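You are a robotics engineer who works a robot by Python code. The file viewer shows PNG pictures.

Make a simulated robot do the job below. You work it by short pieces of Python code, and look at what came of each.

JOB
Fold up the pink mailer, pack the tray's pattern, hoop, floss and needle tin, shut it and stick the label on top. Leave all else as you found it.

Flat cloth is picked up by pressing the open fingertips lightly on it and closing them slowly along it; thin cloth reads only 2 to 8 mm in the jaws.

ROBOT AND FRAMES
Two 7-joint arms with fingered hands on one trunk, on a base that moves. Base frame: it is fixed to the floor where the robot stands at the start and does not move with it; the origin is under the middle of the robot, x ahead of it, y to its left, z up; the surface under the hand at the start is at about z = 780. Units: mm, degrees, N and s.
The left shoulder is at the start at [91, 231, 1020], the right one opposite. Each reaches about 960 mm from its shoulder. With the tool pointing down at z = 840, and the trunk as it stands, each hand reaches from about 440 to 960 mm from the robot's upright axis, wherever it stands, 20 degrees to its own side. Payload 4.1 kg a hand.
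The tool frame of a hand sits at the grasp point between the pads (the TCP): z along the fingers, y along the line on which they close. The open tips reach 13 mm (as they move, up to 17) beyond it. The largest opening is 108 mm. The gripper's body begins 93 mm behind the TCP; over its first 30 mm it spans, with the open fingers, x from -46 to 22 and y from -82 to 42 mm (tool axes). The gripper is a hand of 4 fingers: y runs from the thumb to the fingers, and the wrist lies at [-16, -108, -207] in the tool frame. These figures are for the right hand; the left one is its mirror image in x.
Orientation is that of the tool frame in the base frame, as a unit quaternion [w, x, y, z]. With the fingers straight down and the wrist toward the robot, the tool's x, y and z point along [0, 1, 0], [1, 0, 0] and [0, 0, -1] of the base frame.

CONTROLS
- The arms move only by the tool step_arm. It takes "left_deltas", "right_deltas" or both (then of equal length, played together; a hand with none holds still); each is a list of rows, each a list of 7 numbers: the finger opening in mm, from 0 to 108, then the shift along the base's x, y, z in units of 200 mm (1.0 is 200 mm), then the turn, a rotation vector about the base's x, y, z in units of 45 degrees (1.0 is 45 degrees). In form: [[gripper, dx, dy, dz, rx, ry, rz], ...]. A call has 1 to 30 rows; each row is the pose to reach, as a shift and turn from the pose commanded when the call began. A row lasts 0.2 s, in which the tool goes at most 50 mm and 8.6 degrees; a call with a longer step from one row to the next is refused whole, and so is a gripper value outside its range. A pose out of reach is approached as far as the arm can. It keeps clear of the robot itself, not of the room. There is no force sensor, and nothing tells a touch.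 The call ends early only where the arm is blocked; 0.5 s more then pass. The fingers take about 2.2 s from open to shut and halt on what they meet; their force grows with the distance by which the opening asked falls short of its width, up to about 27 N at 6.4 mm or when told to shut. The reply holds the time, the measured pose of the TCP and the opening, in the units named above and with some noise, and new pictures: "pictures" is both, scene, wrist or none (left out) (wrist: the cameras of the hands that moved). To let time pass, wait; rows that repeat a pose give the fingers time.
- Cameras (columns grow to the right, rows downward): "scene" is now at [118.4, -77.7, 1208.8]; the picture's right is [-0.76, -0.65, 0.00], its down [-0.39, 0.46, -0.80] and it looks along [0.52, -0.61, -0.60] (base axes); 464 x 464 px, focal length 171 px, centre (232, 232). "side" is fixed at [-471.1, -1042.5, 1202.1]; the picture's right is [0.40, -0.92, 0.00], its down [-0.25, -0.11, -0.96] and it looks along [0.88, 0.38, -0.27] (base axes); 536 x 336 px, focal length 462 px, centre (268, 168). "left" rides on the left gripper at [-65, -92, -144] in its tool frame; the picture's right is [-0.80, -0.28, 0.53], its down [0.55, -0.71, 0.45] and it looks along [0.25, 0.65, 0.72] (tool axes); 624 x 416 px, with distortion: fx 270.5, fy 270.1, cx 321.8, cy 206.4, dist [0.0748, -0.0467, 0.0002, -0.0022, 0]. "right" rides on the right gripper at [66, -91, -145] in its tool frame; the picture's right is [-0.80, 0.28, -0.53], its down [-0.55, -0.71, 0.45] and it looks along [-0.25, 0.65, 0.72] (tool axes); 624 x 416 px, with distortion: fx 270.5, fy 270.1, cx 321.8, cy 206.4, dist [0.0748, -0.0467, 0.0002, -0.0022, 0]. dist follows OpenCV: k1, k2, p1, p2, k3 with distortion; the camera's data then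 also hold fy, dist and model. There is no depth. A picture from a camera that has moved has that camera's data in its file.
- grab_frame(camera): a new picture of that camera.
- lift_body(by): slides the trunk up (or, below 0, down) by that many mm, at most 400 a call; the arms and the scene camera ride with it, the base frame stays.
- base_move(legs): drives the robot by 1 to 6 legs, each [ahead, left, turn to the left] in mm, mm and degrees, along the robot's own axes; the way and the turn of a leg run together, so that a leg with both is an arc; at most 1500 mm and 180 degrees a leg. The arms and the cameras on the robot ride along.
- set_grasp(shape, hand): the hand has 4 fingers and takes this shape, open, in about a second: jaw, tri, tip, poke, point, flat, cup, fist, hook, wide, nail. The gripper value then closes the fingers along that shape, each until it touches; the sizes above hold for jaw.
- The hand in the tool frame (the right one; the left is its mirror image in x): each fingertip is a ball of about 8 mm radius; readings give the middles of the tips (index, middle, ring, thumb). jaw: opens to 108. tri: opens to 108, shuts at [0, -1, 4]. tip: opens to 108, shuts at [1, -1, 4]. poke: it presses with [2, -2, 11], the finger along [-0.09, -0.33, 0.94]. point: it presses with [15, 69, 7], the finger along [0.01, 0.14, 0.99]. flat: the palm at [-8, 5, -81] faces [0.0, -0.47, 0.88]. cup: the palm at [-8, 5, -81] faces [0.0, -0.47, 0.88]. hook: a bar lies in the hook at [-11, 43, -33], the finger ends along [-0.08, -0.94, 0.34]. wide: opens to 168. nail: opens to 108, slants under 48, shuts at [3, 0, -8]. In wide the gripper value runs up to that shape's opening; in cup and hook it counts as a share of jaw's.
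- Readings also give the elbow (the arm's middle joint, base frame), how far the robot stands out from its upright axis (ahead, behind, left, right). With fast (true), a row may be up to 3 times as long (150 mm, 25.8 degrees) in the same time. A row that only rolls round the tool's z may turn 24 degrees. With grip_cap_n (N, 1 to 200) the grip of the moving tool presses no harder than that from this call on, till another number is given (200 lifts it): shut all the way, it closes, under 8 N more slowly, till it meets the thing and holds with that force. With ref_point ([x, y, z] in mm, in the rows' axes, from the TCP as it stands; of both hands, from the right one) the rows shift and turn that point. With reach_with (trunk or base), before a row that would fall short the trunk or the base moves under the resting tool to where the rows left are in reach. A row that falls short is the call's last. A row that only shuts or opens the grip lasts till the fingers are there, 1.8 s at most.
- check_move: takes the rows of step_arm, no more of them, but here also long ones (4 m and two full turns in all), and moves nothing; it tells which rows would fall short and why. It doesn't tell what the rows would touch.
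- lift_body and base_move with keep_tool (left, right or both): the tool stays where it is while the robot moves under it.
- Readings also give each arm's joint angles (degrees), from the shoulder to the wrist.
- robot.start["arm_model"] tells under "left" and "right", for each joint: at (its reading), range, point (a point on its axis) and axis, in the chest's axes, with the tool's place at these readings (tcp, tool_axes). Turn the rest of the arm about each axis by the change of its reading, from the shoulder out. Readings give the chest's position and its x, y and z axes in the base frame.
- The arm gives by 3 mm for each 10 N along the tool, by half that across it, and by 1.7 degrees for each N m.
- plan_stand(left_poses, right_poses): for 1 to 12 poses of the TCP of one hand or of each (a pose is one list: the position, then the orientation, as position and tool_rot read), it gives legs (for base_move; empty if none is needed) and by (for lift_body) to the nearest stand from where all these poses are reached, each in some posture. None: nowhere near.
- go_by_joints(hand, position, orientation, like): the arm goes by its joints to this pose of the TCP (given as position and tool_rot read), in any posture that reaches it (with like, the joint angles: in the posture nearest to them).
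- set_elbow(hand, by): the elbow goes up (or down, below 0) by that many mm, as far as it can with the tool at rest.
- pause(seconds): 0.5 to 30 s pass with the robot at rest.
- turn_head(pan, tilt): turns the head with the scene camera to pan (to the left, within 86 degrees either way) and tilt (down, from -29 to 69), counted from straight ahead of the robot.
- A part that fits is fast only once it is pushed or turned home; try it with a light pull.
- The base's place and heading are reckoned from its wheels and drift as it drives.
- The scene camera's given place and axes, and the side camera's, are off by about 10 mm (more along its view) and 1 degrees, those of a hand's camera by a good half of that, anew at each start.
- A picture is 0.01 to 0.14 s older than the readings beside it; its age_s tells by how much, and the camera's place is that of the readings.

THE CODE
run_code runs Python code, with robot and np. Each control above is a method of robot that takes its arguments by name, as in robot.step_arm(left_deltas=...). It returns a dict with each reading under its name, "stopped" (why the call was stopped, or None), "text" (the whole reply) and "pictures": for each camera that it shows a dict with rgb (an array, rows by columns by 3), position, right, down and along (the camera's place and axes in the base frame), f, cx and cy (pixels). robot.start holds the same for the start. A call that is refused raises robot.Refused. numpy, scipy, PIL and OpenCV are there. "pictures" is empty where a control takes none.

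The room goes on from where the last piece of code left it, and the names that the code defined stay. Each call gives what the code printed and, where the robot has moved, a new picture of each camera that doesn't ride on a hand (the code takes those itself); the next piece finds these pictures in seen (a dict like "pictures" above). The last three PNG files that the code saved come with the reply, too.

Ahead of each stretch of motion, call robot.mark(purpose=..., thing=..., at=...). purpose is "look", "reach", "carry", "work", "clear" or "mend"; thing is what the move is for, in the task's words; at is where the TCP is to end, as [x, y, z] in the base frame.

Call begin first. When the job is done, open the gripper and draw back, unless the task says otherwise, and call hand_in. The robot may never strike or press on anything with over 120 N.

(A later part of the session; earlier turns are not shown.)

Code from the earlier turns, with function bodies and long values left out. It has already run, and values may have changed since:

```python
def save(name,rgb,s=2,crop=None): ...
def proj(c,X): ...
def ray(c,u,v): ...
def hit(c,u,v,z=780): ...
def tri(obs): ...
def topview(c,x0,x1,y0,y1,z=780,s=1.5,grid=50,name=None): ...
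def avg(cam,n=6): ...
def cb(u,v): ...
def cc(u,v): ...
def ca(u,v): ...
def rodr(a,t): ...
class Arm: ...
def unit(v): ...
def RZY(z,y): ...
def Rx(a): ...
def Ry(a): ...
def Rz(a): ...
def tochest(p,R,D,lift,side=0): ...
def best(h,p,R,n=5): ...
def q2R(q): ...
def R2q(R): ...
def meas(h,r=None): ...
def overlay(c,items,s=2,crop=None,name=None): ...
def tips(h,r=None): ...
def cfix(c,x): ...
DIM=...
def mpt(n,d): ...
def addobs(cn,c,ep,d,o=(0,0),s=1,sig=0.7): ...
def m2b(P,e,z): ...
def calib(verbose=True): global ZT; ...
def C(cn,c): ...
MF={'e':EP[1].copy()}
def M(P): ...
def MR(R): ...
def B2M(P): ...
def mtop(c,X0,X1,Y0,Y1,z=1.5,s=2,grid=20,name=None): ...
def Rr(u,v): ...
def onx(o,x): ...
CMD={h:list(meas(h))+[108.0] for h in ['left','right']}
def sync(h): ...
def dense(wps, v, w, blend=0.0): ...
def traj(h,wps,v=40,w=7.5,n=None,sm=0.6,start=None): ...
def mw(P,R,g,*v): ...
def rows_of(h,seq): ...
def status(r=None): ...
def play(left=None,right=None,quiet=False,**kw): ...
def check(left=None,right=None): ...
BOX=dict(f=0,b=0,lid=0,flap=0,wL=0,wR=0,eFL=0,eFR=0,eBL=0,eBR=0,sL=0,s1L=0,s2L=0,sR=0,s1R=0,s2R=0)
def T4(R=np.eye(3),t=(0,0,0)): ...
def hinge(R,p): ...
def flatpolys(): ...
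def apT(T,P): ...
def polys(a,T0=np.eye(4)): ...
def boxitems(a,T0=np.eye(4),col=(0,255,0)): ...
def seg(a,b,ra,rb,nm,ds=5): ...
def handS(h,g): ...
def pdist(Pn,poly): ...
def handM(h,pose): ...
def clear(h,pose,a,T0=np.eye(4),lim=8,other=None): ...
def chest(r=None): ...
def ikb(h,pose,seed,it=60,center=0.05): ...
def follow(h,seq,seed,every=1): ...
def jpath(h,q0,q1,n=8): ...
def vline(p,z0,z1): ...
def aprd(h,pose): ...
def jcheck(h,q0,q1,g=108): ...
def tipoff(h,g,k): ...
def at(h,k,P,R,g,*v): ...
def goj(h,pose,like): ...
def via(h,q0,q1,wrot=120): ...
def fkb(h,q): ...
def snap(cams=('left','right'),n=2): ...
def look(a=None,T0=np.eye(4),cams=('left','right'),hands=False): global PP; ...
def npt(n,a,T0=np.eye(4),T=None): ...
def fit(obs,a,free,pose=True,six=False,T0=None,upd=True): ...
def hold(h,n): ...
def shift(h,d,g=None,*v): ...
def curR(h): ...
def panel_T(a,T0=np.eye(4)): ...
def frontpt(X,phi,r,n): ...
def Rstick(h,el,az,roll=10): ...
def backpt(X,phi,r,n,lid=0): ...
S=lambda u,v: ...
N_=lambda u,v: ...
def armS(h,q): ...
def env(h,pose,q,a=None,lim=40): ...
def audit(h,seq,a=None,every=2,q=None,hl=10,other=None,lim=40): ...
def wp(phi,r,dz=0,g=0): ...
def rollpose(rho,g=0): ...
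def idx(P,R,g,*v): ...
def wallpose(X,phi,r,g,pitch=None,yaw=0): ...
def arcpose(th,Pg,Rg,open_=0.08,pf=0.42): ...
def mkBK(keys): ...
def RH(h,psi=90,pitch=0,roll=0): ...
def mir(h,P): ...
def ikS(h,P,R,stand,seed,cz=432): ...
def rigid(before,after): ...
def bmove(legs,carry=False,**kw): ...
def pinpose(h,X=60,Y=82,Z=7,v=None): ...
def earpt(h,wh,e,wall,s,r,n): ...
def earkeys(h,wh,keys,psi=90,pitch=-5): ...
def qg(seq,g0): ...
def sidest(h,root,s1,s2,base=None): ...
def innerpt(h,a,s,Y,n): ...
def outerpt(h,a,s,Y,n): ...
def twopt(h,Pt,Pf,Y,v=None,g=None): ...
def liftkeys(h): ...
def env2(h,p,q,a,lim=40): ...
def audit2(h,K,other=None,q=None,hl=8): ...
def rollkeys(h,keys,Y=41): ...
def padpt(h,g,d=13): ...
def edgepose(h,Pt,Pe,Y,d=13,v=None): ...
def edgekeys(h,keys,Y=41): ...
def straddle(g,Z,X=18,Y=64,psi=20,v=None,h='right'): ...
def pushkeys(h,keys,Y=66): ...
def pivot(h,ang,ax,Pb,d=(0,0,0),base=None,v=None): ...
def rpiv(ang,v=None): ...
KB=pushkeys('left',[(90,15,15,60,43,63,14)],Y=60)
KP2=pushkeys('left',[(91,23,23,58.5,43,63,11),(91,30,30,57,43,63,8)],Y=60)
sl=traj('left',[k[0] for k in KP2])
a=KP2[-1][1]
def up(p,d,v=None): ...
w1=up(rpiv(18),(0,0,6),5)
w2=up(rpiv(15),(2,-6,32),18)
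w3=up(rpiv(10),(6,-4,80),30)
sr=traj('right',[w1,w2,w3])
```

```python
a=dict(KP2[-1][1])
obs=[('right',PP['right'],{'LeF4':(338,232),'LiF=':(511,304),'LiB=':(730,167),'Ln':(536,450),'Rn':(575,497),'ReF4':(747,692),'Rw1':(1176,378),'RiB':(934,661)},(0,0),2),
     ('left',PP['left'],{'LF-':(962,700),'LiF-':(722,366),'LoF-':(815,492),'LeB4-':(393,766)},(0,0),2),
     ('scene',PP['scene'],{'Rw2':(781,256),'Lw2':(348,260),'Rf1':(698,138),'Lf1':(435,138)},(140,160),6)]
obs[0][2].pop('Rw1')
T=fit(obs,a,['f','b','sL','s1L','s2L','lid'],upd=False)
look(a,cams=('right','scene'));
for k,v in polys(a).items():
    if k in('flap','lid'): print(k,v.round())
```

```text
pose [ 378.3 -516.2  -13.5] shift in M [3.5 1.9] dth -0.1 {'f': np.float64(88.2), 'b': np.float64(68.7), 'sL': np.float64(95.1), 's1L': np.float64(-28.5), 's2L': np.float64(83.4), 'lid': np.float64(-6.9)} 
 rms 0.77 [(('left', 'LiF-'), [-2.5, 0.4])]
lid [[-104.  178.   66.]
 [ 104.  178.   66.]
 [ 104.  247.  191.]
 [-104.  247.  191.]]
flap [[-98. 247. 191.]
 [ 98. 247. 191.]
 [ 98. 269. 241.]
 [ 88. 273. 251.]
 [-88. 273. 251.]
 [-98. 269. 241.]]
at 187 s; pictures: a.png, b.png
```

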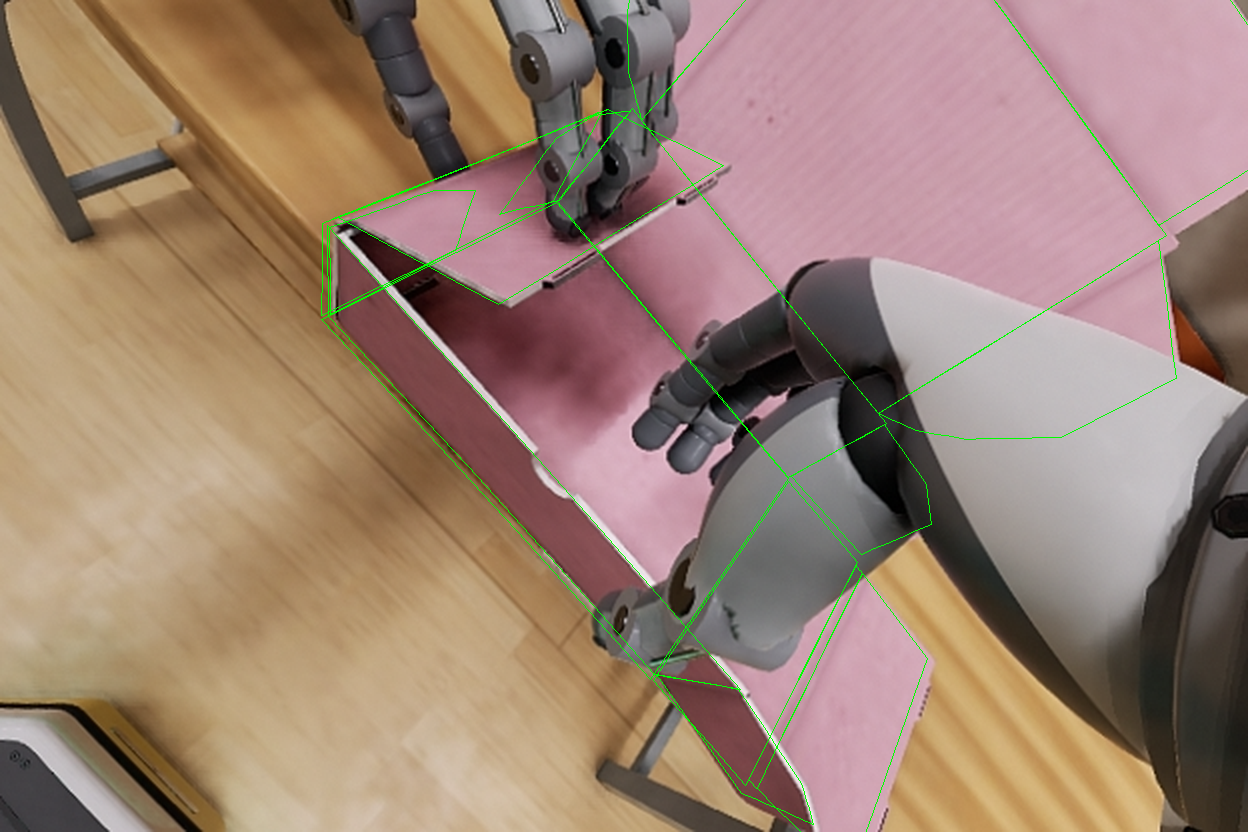

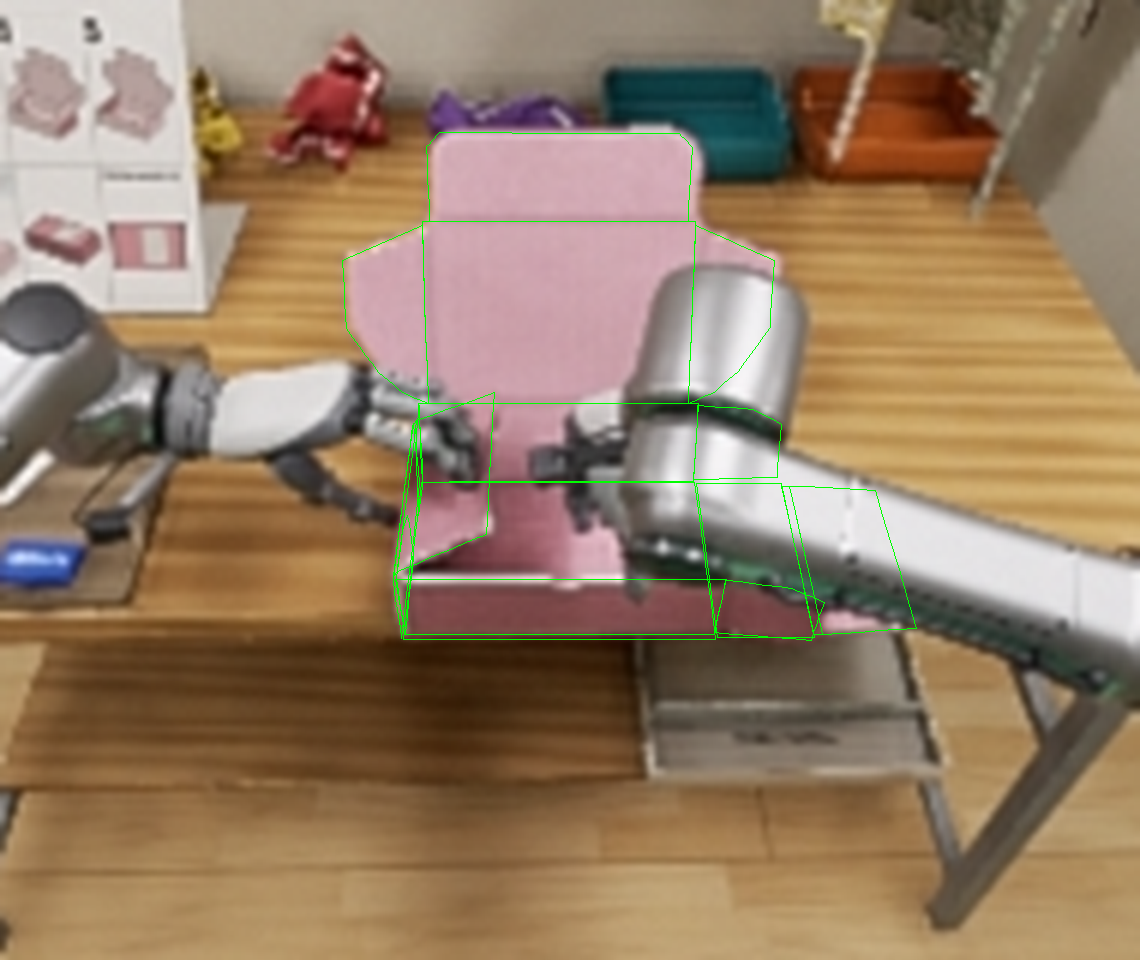

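```python
e=MF['e'].copy(); pb=M([3.0,1.5,0]); MF['e']=np.array([pb[0],pb[1],e[2]])
BOX.update(f=89.5,b=68,lid=-6.3,flap=6)
A2=sidest('left',91,29,29)
def flappt(a,X,r,n):  # r from the flap's hinge, n behind its outer face
    return apT(panel_T(a)['flap'],np.array([X,DIM['D']+DIM['H']+DIM['L']+1+r,-n]))
def lidstate(t,base): return dict(base,b=68+18*t,lid=-6.3+14.5*t,flap=6+4*t)
g=CMD['right'][2]
KF=[]
for t,r,n,pit,v in [(0,84,22,4,36),(0,46,15,0,18),(0.1,44,8,0,14),(0.4,43,8,0,24),(0.7,42,8,0,24),(0.9,41,8,0,16)]:
    a=lidstate(t,A2); KF.append((at('right','index',flappt(a,5,r,n),RH('right',20,pit),g,v),a))
pre=[(mw([34,70,215],RH('right',20,0),g,45),A2),(mw([28,190,284],RH('right',20,4),g,45),A2)]
q=audit2('right',pre+KF,other=CMD['left'],hl=20)
sq=traj('right',[k[0] for k in pre+KF[:2]]); print(len(sq))
audit2('right',[(s,A2) for s in sq],other=CMD['left'],hl=20)
print(clear('left',CMD['left'],lidstate(1.1,A2),lim=25))
```

```text
[ 34.  70. 215.] 56 [59, 39, -55, 119, 42, -87, 60]  {} {}
[ 28. 190. 284.] 56 [72, 37, -55, 97, 50, -76, 50]  {} {}
[ 26. 266. 265.] 56 [76, 31, -58, 77, 53, -66, 41]  {} {}
[ 26. 246. 235.] 56 [75, 31, -61, 79, 55, -68, 42]  {} {'flap/index': 0.3, 'flap/middle': 8.6, 'flap/ring': 16.0}
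[ 26. 227. 242.] 56 [75, 34, -62, 85, 55, -69, 46]  {} {'flap/index': -5.5, 'flap/middle': 2.8, 'flap/ring': 10.2}
[ 26. 190. 255.] 56 [75, 38, -64, 95, 55, -71, 52]  {} {'flap/index': -1.4, 'flap/middle': 6.9, 'flap/ring': 12.5}
[ 26. 151. 262.] 56 [76, 42, -66, 104, 55, -73, 59]  {} {'flap/index': 0.0, 'flap/middle': 7.2, 'flap/ring': 13.4}
[ 26. 125. 263.] 56 [77, 45, -68, 109, 55, -73, 63]  {} {'flap/index': 0.0, 'flap/middle': 7.1, 'flap/ring': 13.8}
12
[ 29.  15. 114.] 56 [52, 36, -61, 120, 38, -89, 65]  {} {}
[ 30.  34. 148.] 56 [58, 40, -64, 120, 41, -84, 67]  {} {}
[ 32.  55. 186.] 56 [64, 43, -66, 120, 44, -81, 68]  {} {}
[ 33.  81. 217.] 56 [69, 45, -67, 118, 47, -77, 67]  {} {}
[ 32. 116. 241.] 56 [73, 45, -68, 112, 49, -73, 65]  {} {}
[ 30. 153. 262.] 56 [76, 44, -68, 106, 52, -70, 61]  {} {}
[ 28. 189. 277.] 56 [79, 42, -69, 98, 55, -66, 57]  {} {}
[ 27. 223. 275.] 56 [81, 40, -70, 90, 57, -63, 53]  {} {'flap/index': 15.4, 'flap/middle': 11.9, 'flap/ring': 14.4}
[ 26. 251. 267.] 56 [81, 36, -70, 82, 58, -61, 48]  {} {'flap/index': 7.8, 'flap/middle': 14.0}
[ 26. 258. 255.] 56 [81, 35, -70, 79, 59, -60, 46]  {} {'flap/index': 10.9, 'flap/middle': 18.1}
[ 26. 250. 242.] 56 [80, 35, -71, 79, 60, -61, 47]  {} {'flap/index': 4.5, 'flap/middle': 12.5, 'flap/ring': 18.7}
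[ 26. 246. 235.] 56 [80, 35, -71, 80, 60, -62, 47]  {} {'flap/index': 0.3, 'flap/middle': 8.6, 'flap/ring': 16.0}
{'wL/palm': 19.8, 'eFL/thumb': 5.8, 'eBL/thumb': 19.1, 'sL/thumb': 3.9, 's1L/thumb': 9.0, 's2L/index': -0.9, 's2L/middle': -0.5, 's2L/ring': 3.3, 's2L/thumb': 15.1}
at 187 s; pictures: none, as the robot has not moved
```

```python
pre=[(mw([34,70,218],RH('right',20,0),g,45),A2),(mw([28,192,293],RH('right',20,4),g,45),A2)]
k0=at('right','index',flappt(lidstate(0,A2),5,90,22),RH('right',20,4),g,36)
k1=at('right','index',flappt(lidstate(0,A2),5,48,19),RH('right',20,0),g,20)
s1_=traj('right',[k[0] for k in pre]+[k0,k1])
robot.mark(purpose='reach',thing='pink mailer: lid flap',at=[float(x) for x in s1_[-1][0]])
ok=play(right=s1_)
look(A2,cams=('left','right','side'),hands=True);
```

```text
left M [-100.    58.3   90.5] err [ 0.3 -0.2  1.2] rot 0.1 gap 63.8 q [32, 35, -23, 87, 117, -66, -72] elb [-436. -252.  182.]
right M [ 27.  250.4 238.2] err [1.5 0.2 2.5] rot 0.4 gap 55.6 q [69, 25, -47, 77, 46, -76, 35] elb [ 288. -104.  345.]
at 190 s; pictures: scene, side, a.png, b.png, c.png
```

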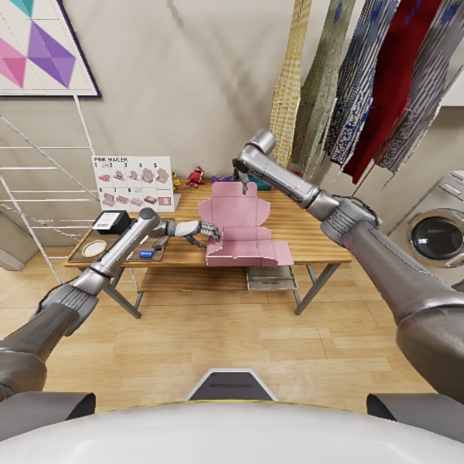

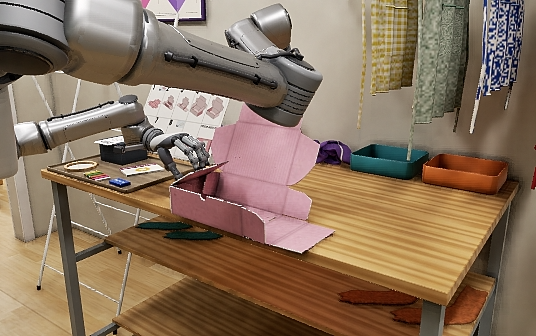

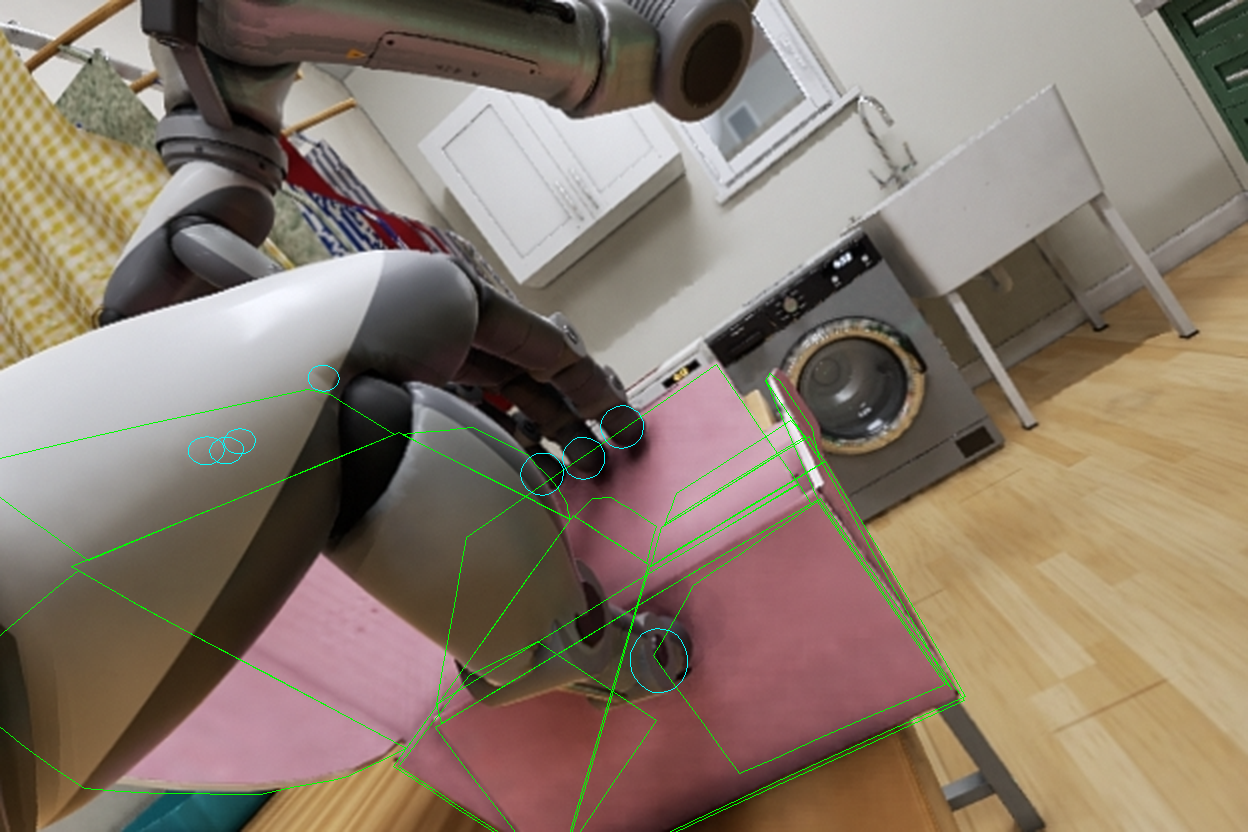

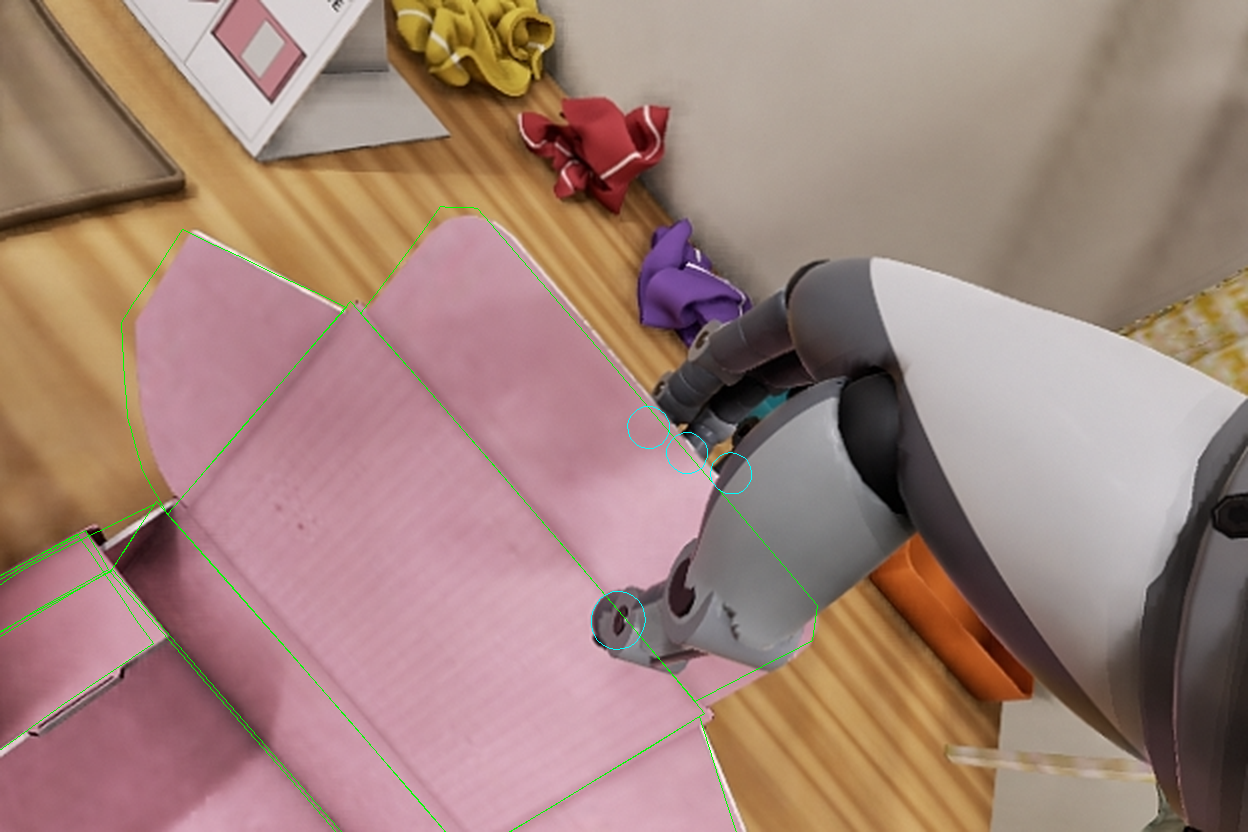

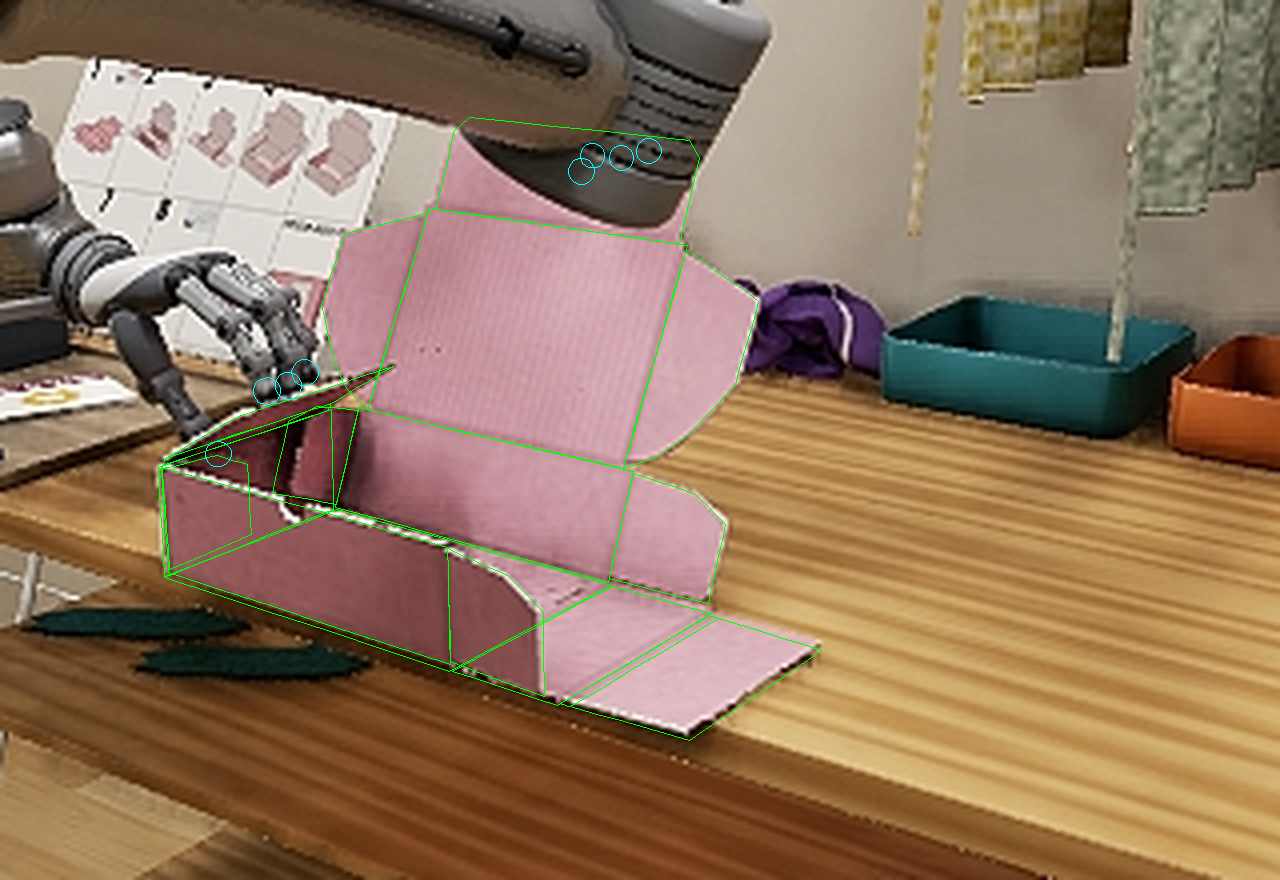

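```python
s2_=traj('right',[k[0] for k in KF[2:]])
robot.mark(purpose='work',thing='pink mailer: back wall',at=[float(x) for x in s2_[-1][0]])
ok=play(right=s2_)
a=dict(KF[-1][1],eBL=90)
look(a,cams=('left','right','side'),hands=True);
```

```text
left M [-99.6  58.4  90.5] err [ 0.7 -0.1  1.2] rot 0.1 gap 63.8 q [32, 35, -24, 86, 118, -66, -72] elb [-440. -250.  184.]
right M [ 26.1 124.3 263. ] err [ 0.6 -0.8  0.3] rot 0.4 gap 55.8 q [62, 32, -45, 108, 44, -91, 50] elb [ 344. -128.  317.]
at 192 s; pictures: scene, side, a.png, b.png, c.png
```

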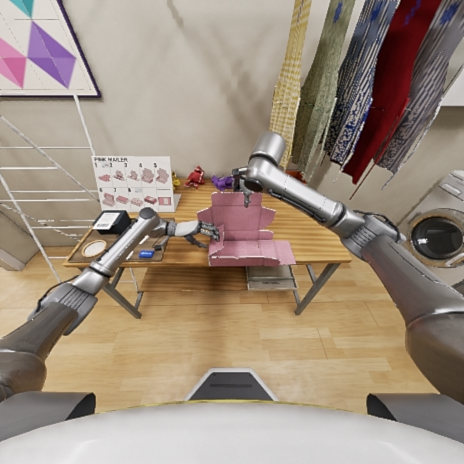

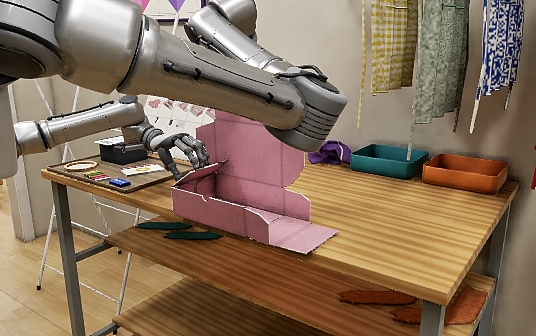

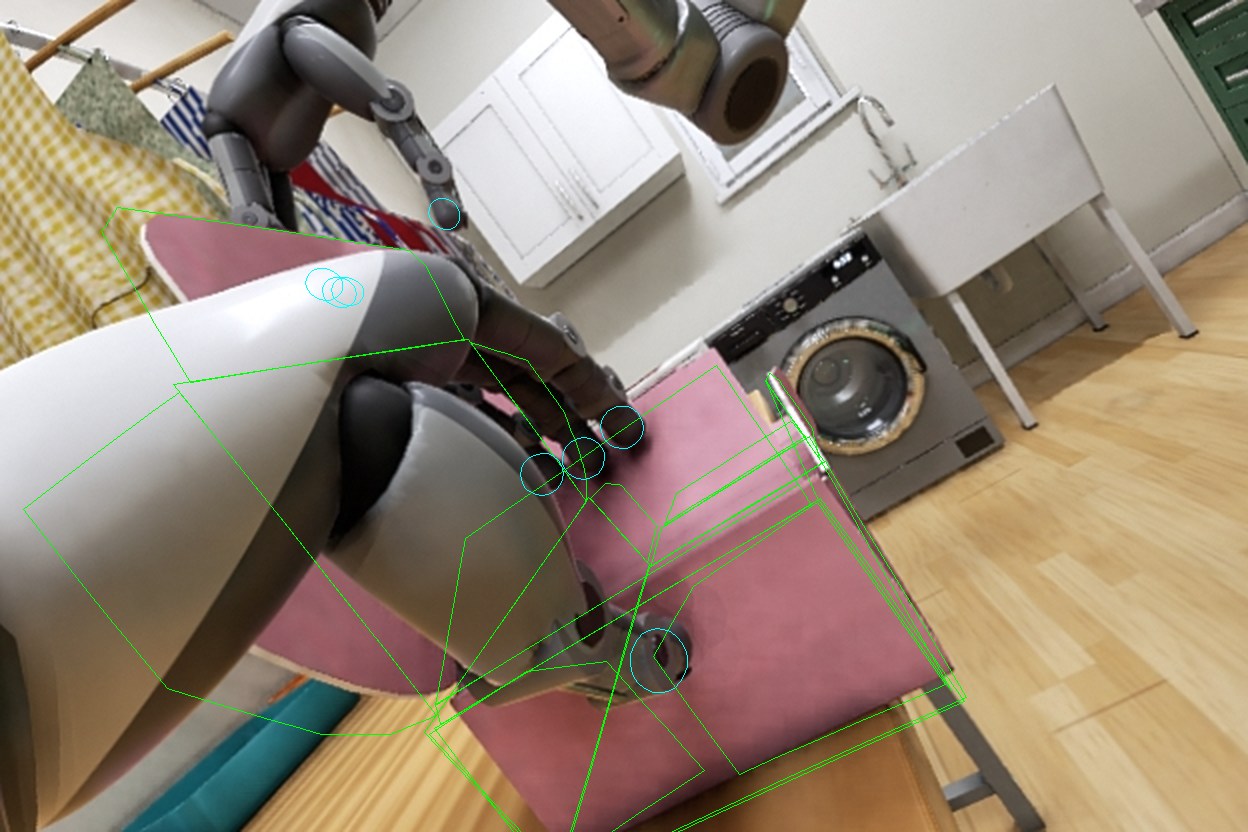

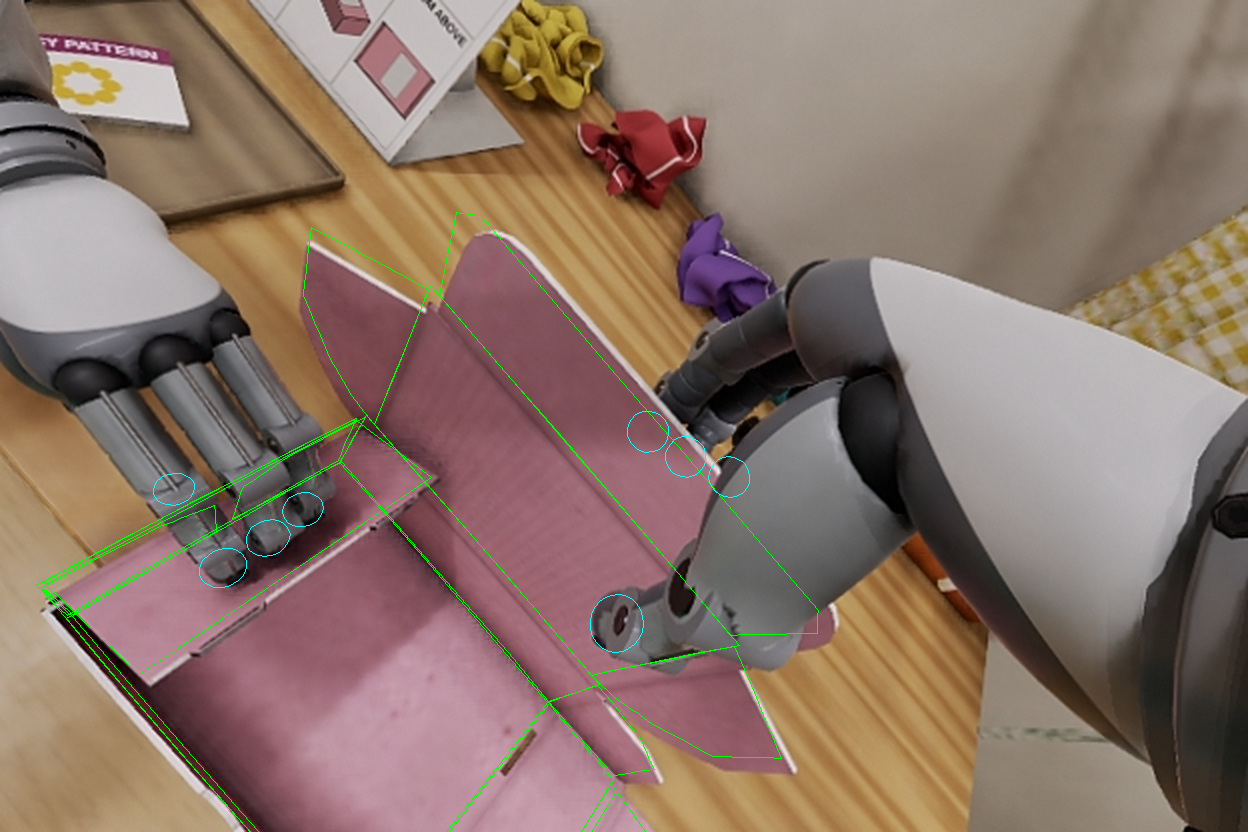

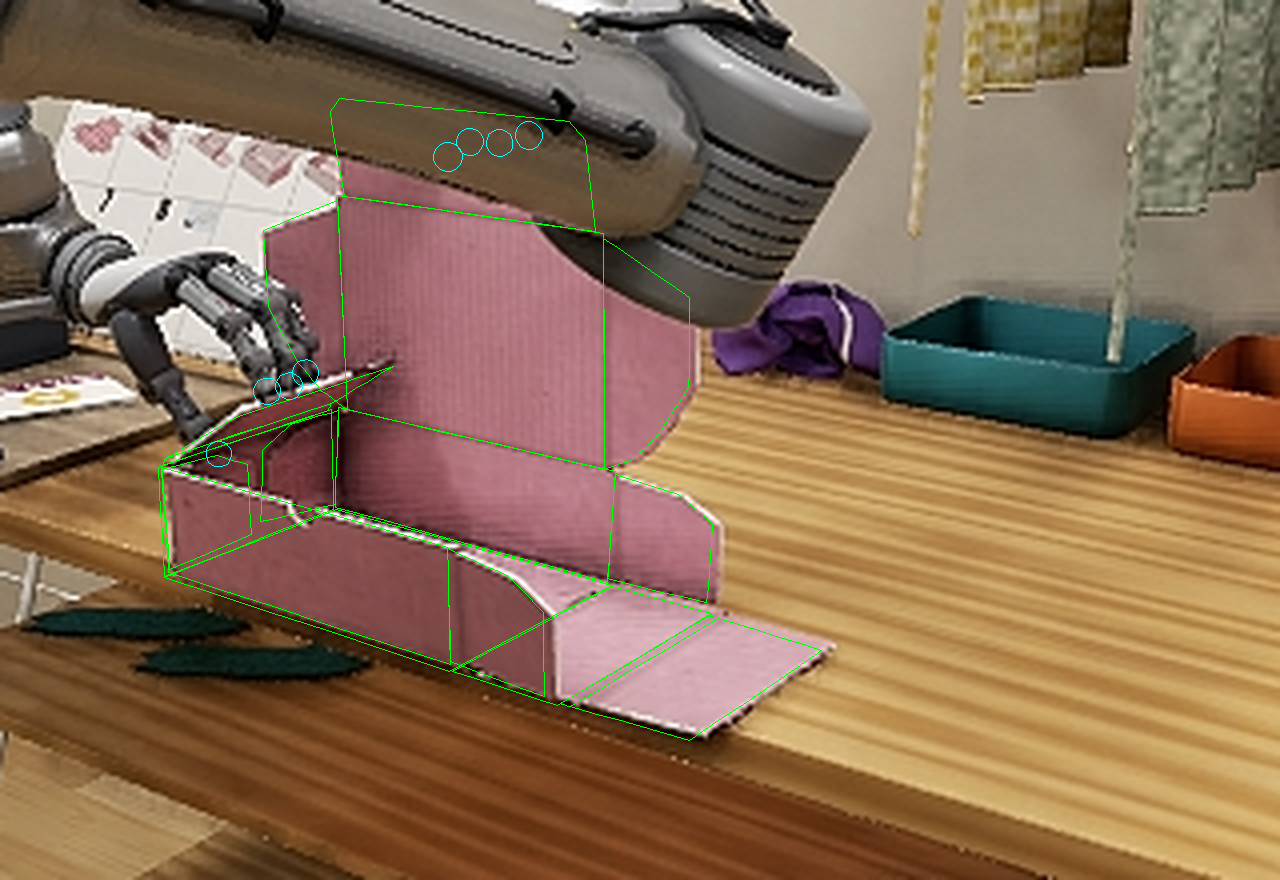

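```python
a=dict(KF[-1][1],eBL=90)
obs=[('right',PP['right'],{'LeF4':(47,611),'LiF=':(150,683),'LiB=':(439,480),'Ln':(237,826),'ReB4':(608,702),'ReB2':(659,781),'Rw2':(794,771),'Lw2':(310,244),'Lw3':(425,309),'Rs3':(0,0)},(0,0),2),
     ('left',PP['left'],{'LF-':(952,668),'LiF-':(714,348),'LoF-':(812,474),'LeB4-':(451,702),'LeF4-':(829,473)},(0,0),2),
     ('side',PP['side'],{'LeF4':(165,468),'ReF1':(557,697),'ReF2':(555,613),'ReB2':(721,526),'RiF':(702,736),'RiB':(834,646),'Lw2':(264,233),'ReF4':(457,547)},(130,70),4)]
obs[0][2].pop('Rs3')
a['s2L']=a['s1L']=25
T=fit(obs,a,['f','b','sL','s2L','lid','wL','wR','eFR','eBR'],upd=True)
A3=dict(a)
look(a,cams=('left','right'),hands=True)
overlay(C('left',PP['left']),[],5,(340,160,500,380),'c.png')
print(B2M(np.array(tips('left'))).round(1))
```

```text
pose [ 376.3 -527.3  -12.1] shift in M [11.8  1. ] dth 1.3 {'f': np.float64(86.7), 'b': np.float64(89.5), 'sL': np.float64(91.1), 's2L': np.float64(26.8), 'lid': np.float64(1.0), 'wL': np.float64(5.1), 'wR': np.float64(0.6), 'eFR': np.float64(-11.9), 'eBR': np.float64(-0.4)} 
 rms 3.77 [(('right', 'Ln'), [-15.4, -17.4]), (('left', 'LiF-'), [-3.5, 0.2]), (('left', 'LoF-'), [0.8, 3.5]), (('side', 'RiF'), [3.8, 1.0])]
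[[ -78.    49.8  115.3]
 [ -78.7   69.1  113.9]
 [ -80.2   85.8  118.1]
 [-137.3   64.3   60.7]]
at 192 s; pictures: a.png, b.png, c.png
```

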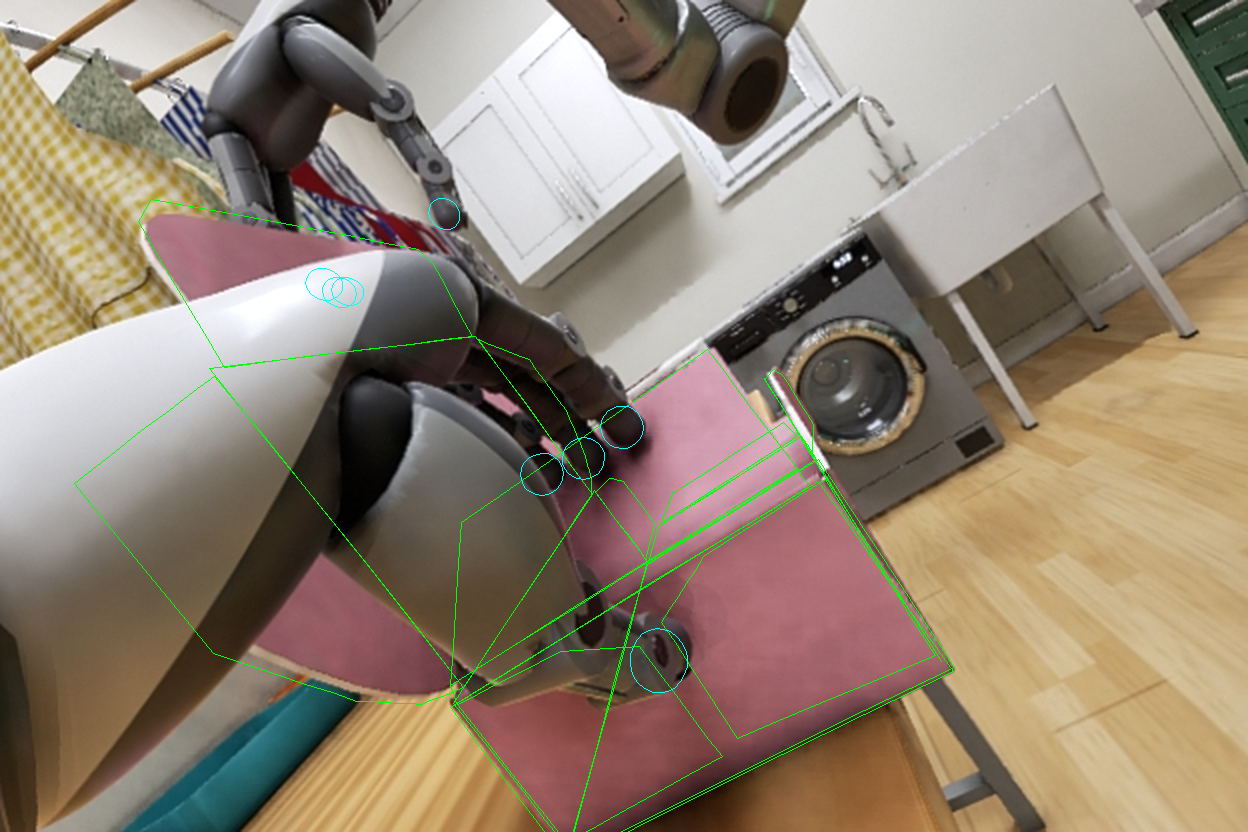

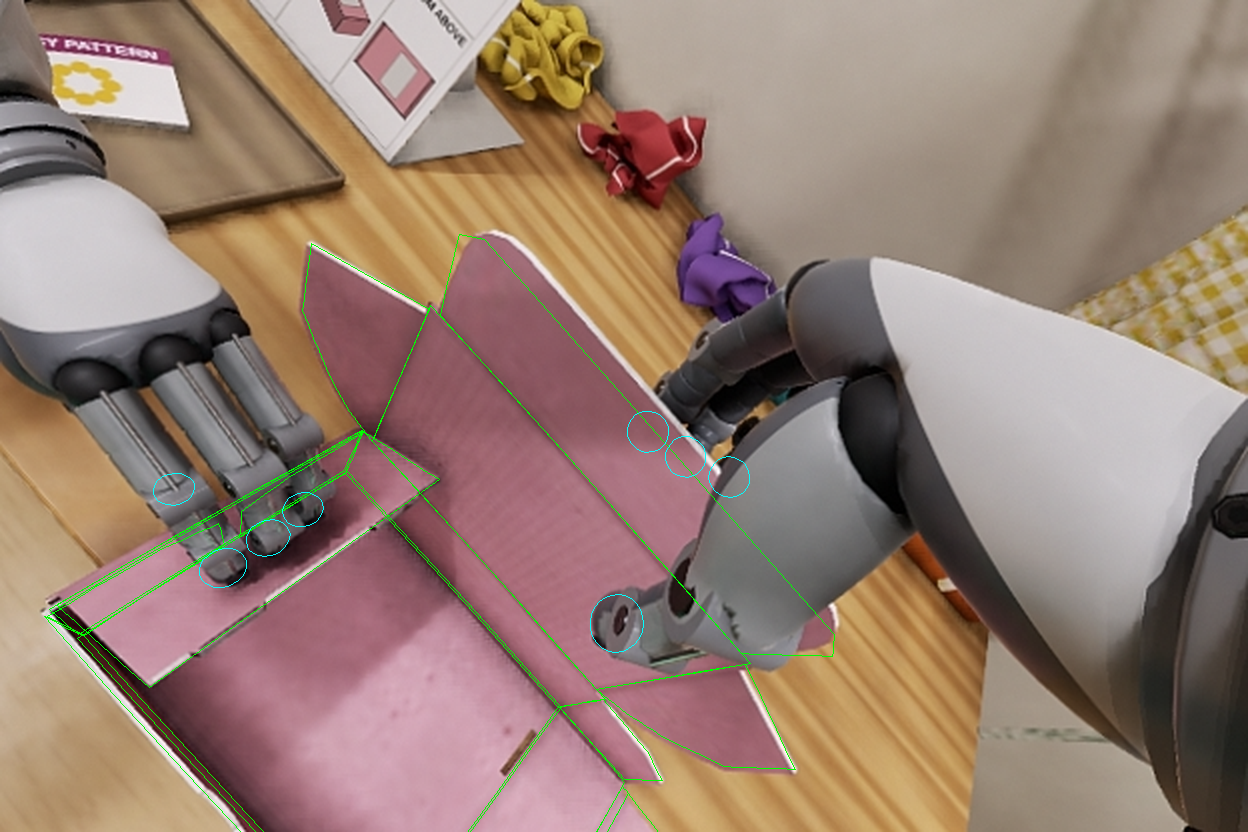

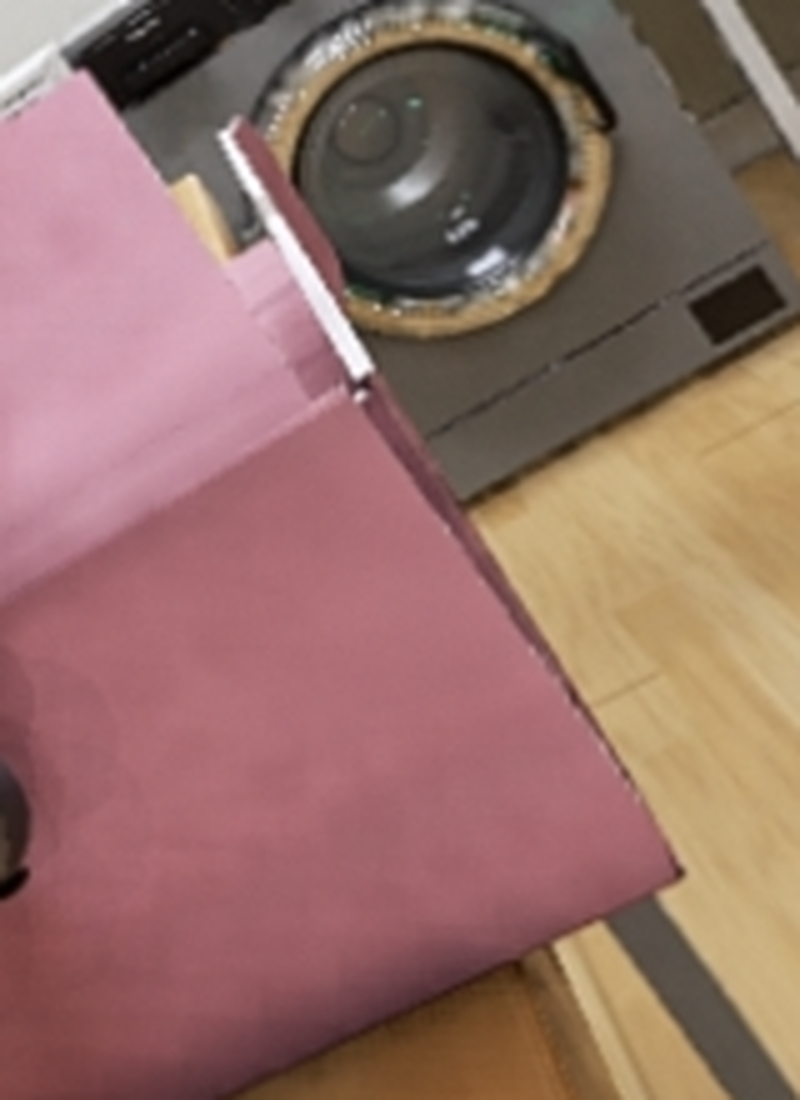

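```python
BOX.update(f=86.7,b=89,lid=1.5,flap=8,wL=5,wR=1,eFR=-8,eBR=-0.5,eFL=92,eBL=90)
KR=rollkeys('left',[(91,35,35,48,52,13,14),(91,45,45,47,46,10,14),(91,55,55,46,40,8.5,14),(91,64,64,45,36,8,12),(91,75,75,45,31,7.5,10),(90.5,83,83,45,28,7.5,8),(90,90,90,45,27,7.5,6)],59)
q=audit2('left',KR,other=CMD['right'])
sq=qg(traj('left',[k[0] for k in KR[:4]],w=8),CMD['left'][2]); print(len(sq))
for s in sq: print(B2M(s[0]).round(),round(s[2]),B2M(s[0]+s[1]@tipoff('left',s[2],'thumb')).round(1),B2M(s[0]+s[1]@tipoff('left',s[2],'middle')).round(1))
```

```text
pitch 39 g 61
   pitch 31 g 57
   pitch 24 g 50
   pitch 17 g 41
   pitch 9 g 29
   pitch 4 g 17
   pitch -1 g 7
[-100.   59.   81.] 61 [32, 33, -24, 89, 110, -65, -67]  {} {'sL/thumb': 5.0, 's2L/index': -0.4, 's2L/middle': -0.0, 's2L/ring': 3.7}
[-96.  59.  70.] 57 [33, 34, -28, 92, 102, -64, -60]  {} {'eFL/thumb': 6.3, 'sL/thumb': 2.0, 's2L/index': -0.6, 's2L/middle': -0.0, 's2L/ring': 3.2}
[-94.  59.  59.] 50 [36, 35, -32, 94, 96, -64, -54]  {} {'eFL/thumb': 4.9, 'sL/thumb': 0.5, 's2L/index': -0.6, 's2L/middle': -0.0, 's2L/ring': 2.7}
[-96.  59.  50.] 41 [38, 36, -37, 95, 90, -64, -48]  {} {'eFL/thumb': 4.4, 'sL/thumb': -0.0, 's2L/index': -0.5, 's2L/middle': -0.0, 's2L/ring': 2.1}
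[-100.   59.   40.] 29 [41, 37, -43, 96, 85, -65, -42]  {} {'eFL/thumb': 4.0, 'sL/thumb': -0.5, 's2L/index': -0.4, 's2L/middle': -0.0, 's2L/ring': 1.3}
[-105.   59.   34.] 17 [44, 38, -46, 96, 82, -65, -39]  {} {'eFL/thumb': 4.3, 'sL/thumb': -0.5, 's2L/index': -0.2, 's2L/middle': -0.0, 's2L/ring': 0.6}
[-110.   59.   31.] 7 [47, 38, -51, 97, 80, -66, -35]  {'tbl/index': 18} {'eFL/index': 1.7, 'eFL/middle': 1.2, 'eFL/thumb': 4.5, 'eBL/middle': 7.8, 'eBL/ring': 3.6, 'sL/index': 6.4, 'sL/middle': 6.5, 'sL/ring': 6.6, 'sL/thumb': -0.5, 's2L/index': -0.1, 's2L/middle': -0.0, 's2L/ring': 0.1, 's2L/thumb': 6.0}
5
[-106.   60.   85.] 63 [-132.5   63.5   55.6] [-71.7  69.1 106.3]
[-99.  59.  76.] 59 [-126.8   62.5   50.4] [-64.8  69.   92.8]
[-96.  59.  65.] 54 [-124.2   62.    44.5] [-61.8  69.   76. ]
[-95.  59.  55.] 45 [-122.6   61.4   39.7] [-64.3  69.   60.4]
[-96.  59.  50.] 41 [-122.4   61.1   37. ] [-66.6  69.   52.6]
at 192 s; pictures: none, as the robot has not moved
```

```python
sq=qg(traj('left',[k[0] for k in KR[:4]],w=7,n=6),CMD['left'][2])
robot.mark(purpose='work',thing='pink mailer: left side wall',at=[float(x) for x in sq[-1][0]])
ok=play(left=sq)
a=KR[3][1]
look(a,cams=('left','right','side'),hands=True)
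print(B2M(np.array(tips('left'))).round(1))
```

```text
left M [-93.6  59.2  51.7] err [2.4 0.2 1.8] rot 0.2 gap 39.0 q [40, 39, -41, 96, 93, -60, -48] elb [-460. -206.  223.]
right M [ 17.4 123.1 262.8] err [ 0.9 -0.6  0.1] rot 0.4 gap 55.7 q [62, 32, -45, 108, 44, -91, 50] elb [ 330. -136.  317.]
[[ -65.2   50.9   56.3]
 [ -65.9   68.2   56.3]
 [ -68.8   86.2   58.8]
 [-117.5   61.    40.6]]
at 194 s; pictures: scene, side, a.png, b.png, c.png
```

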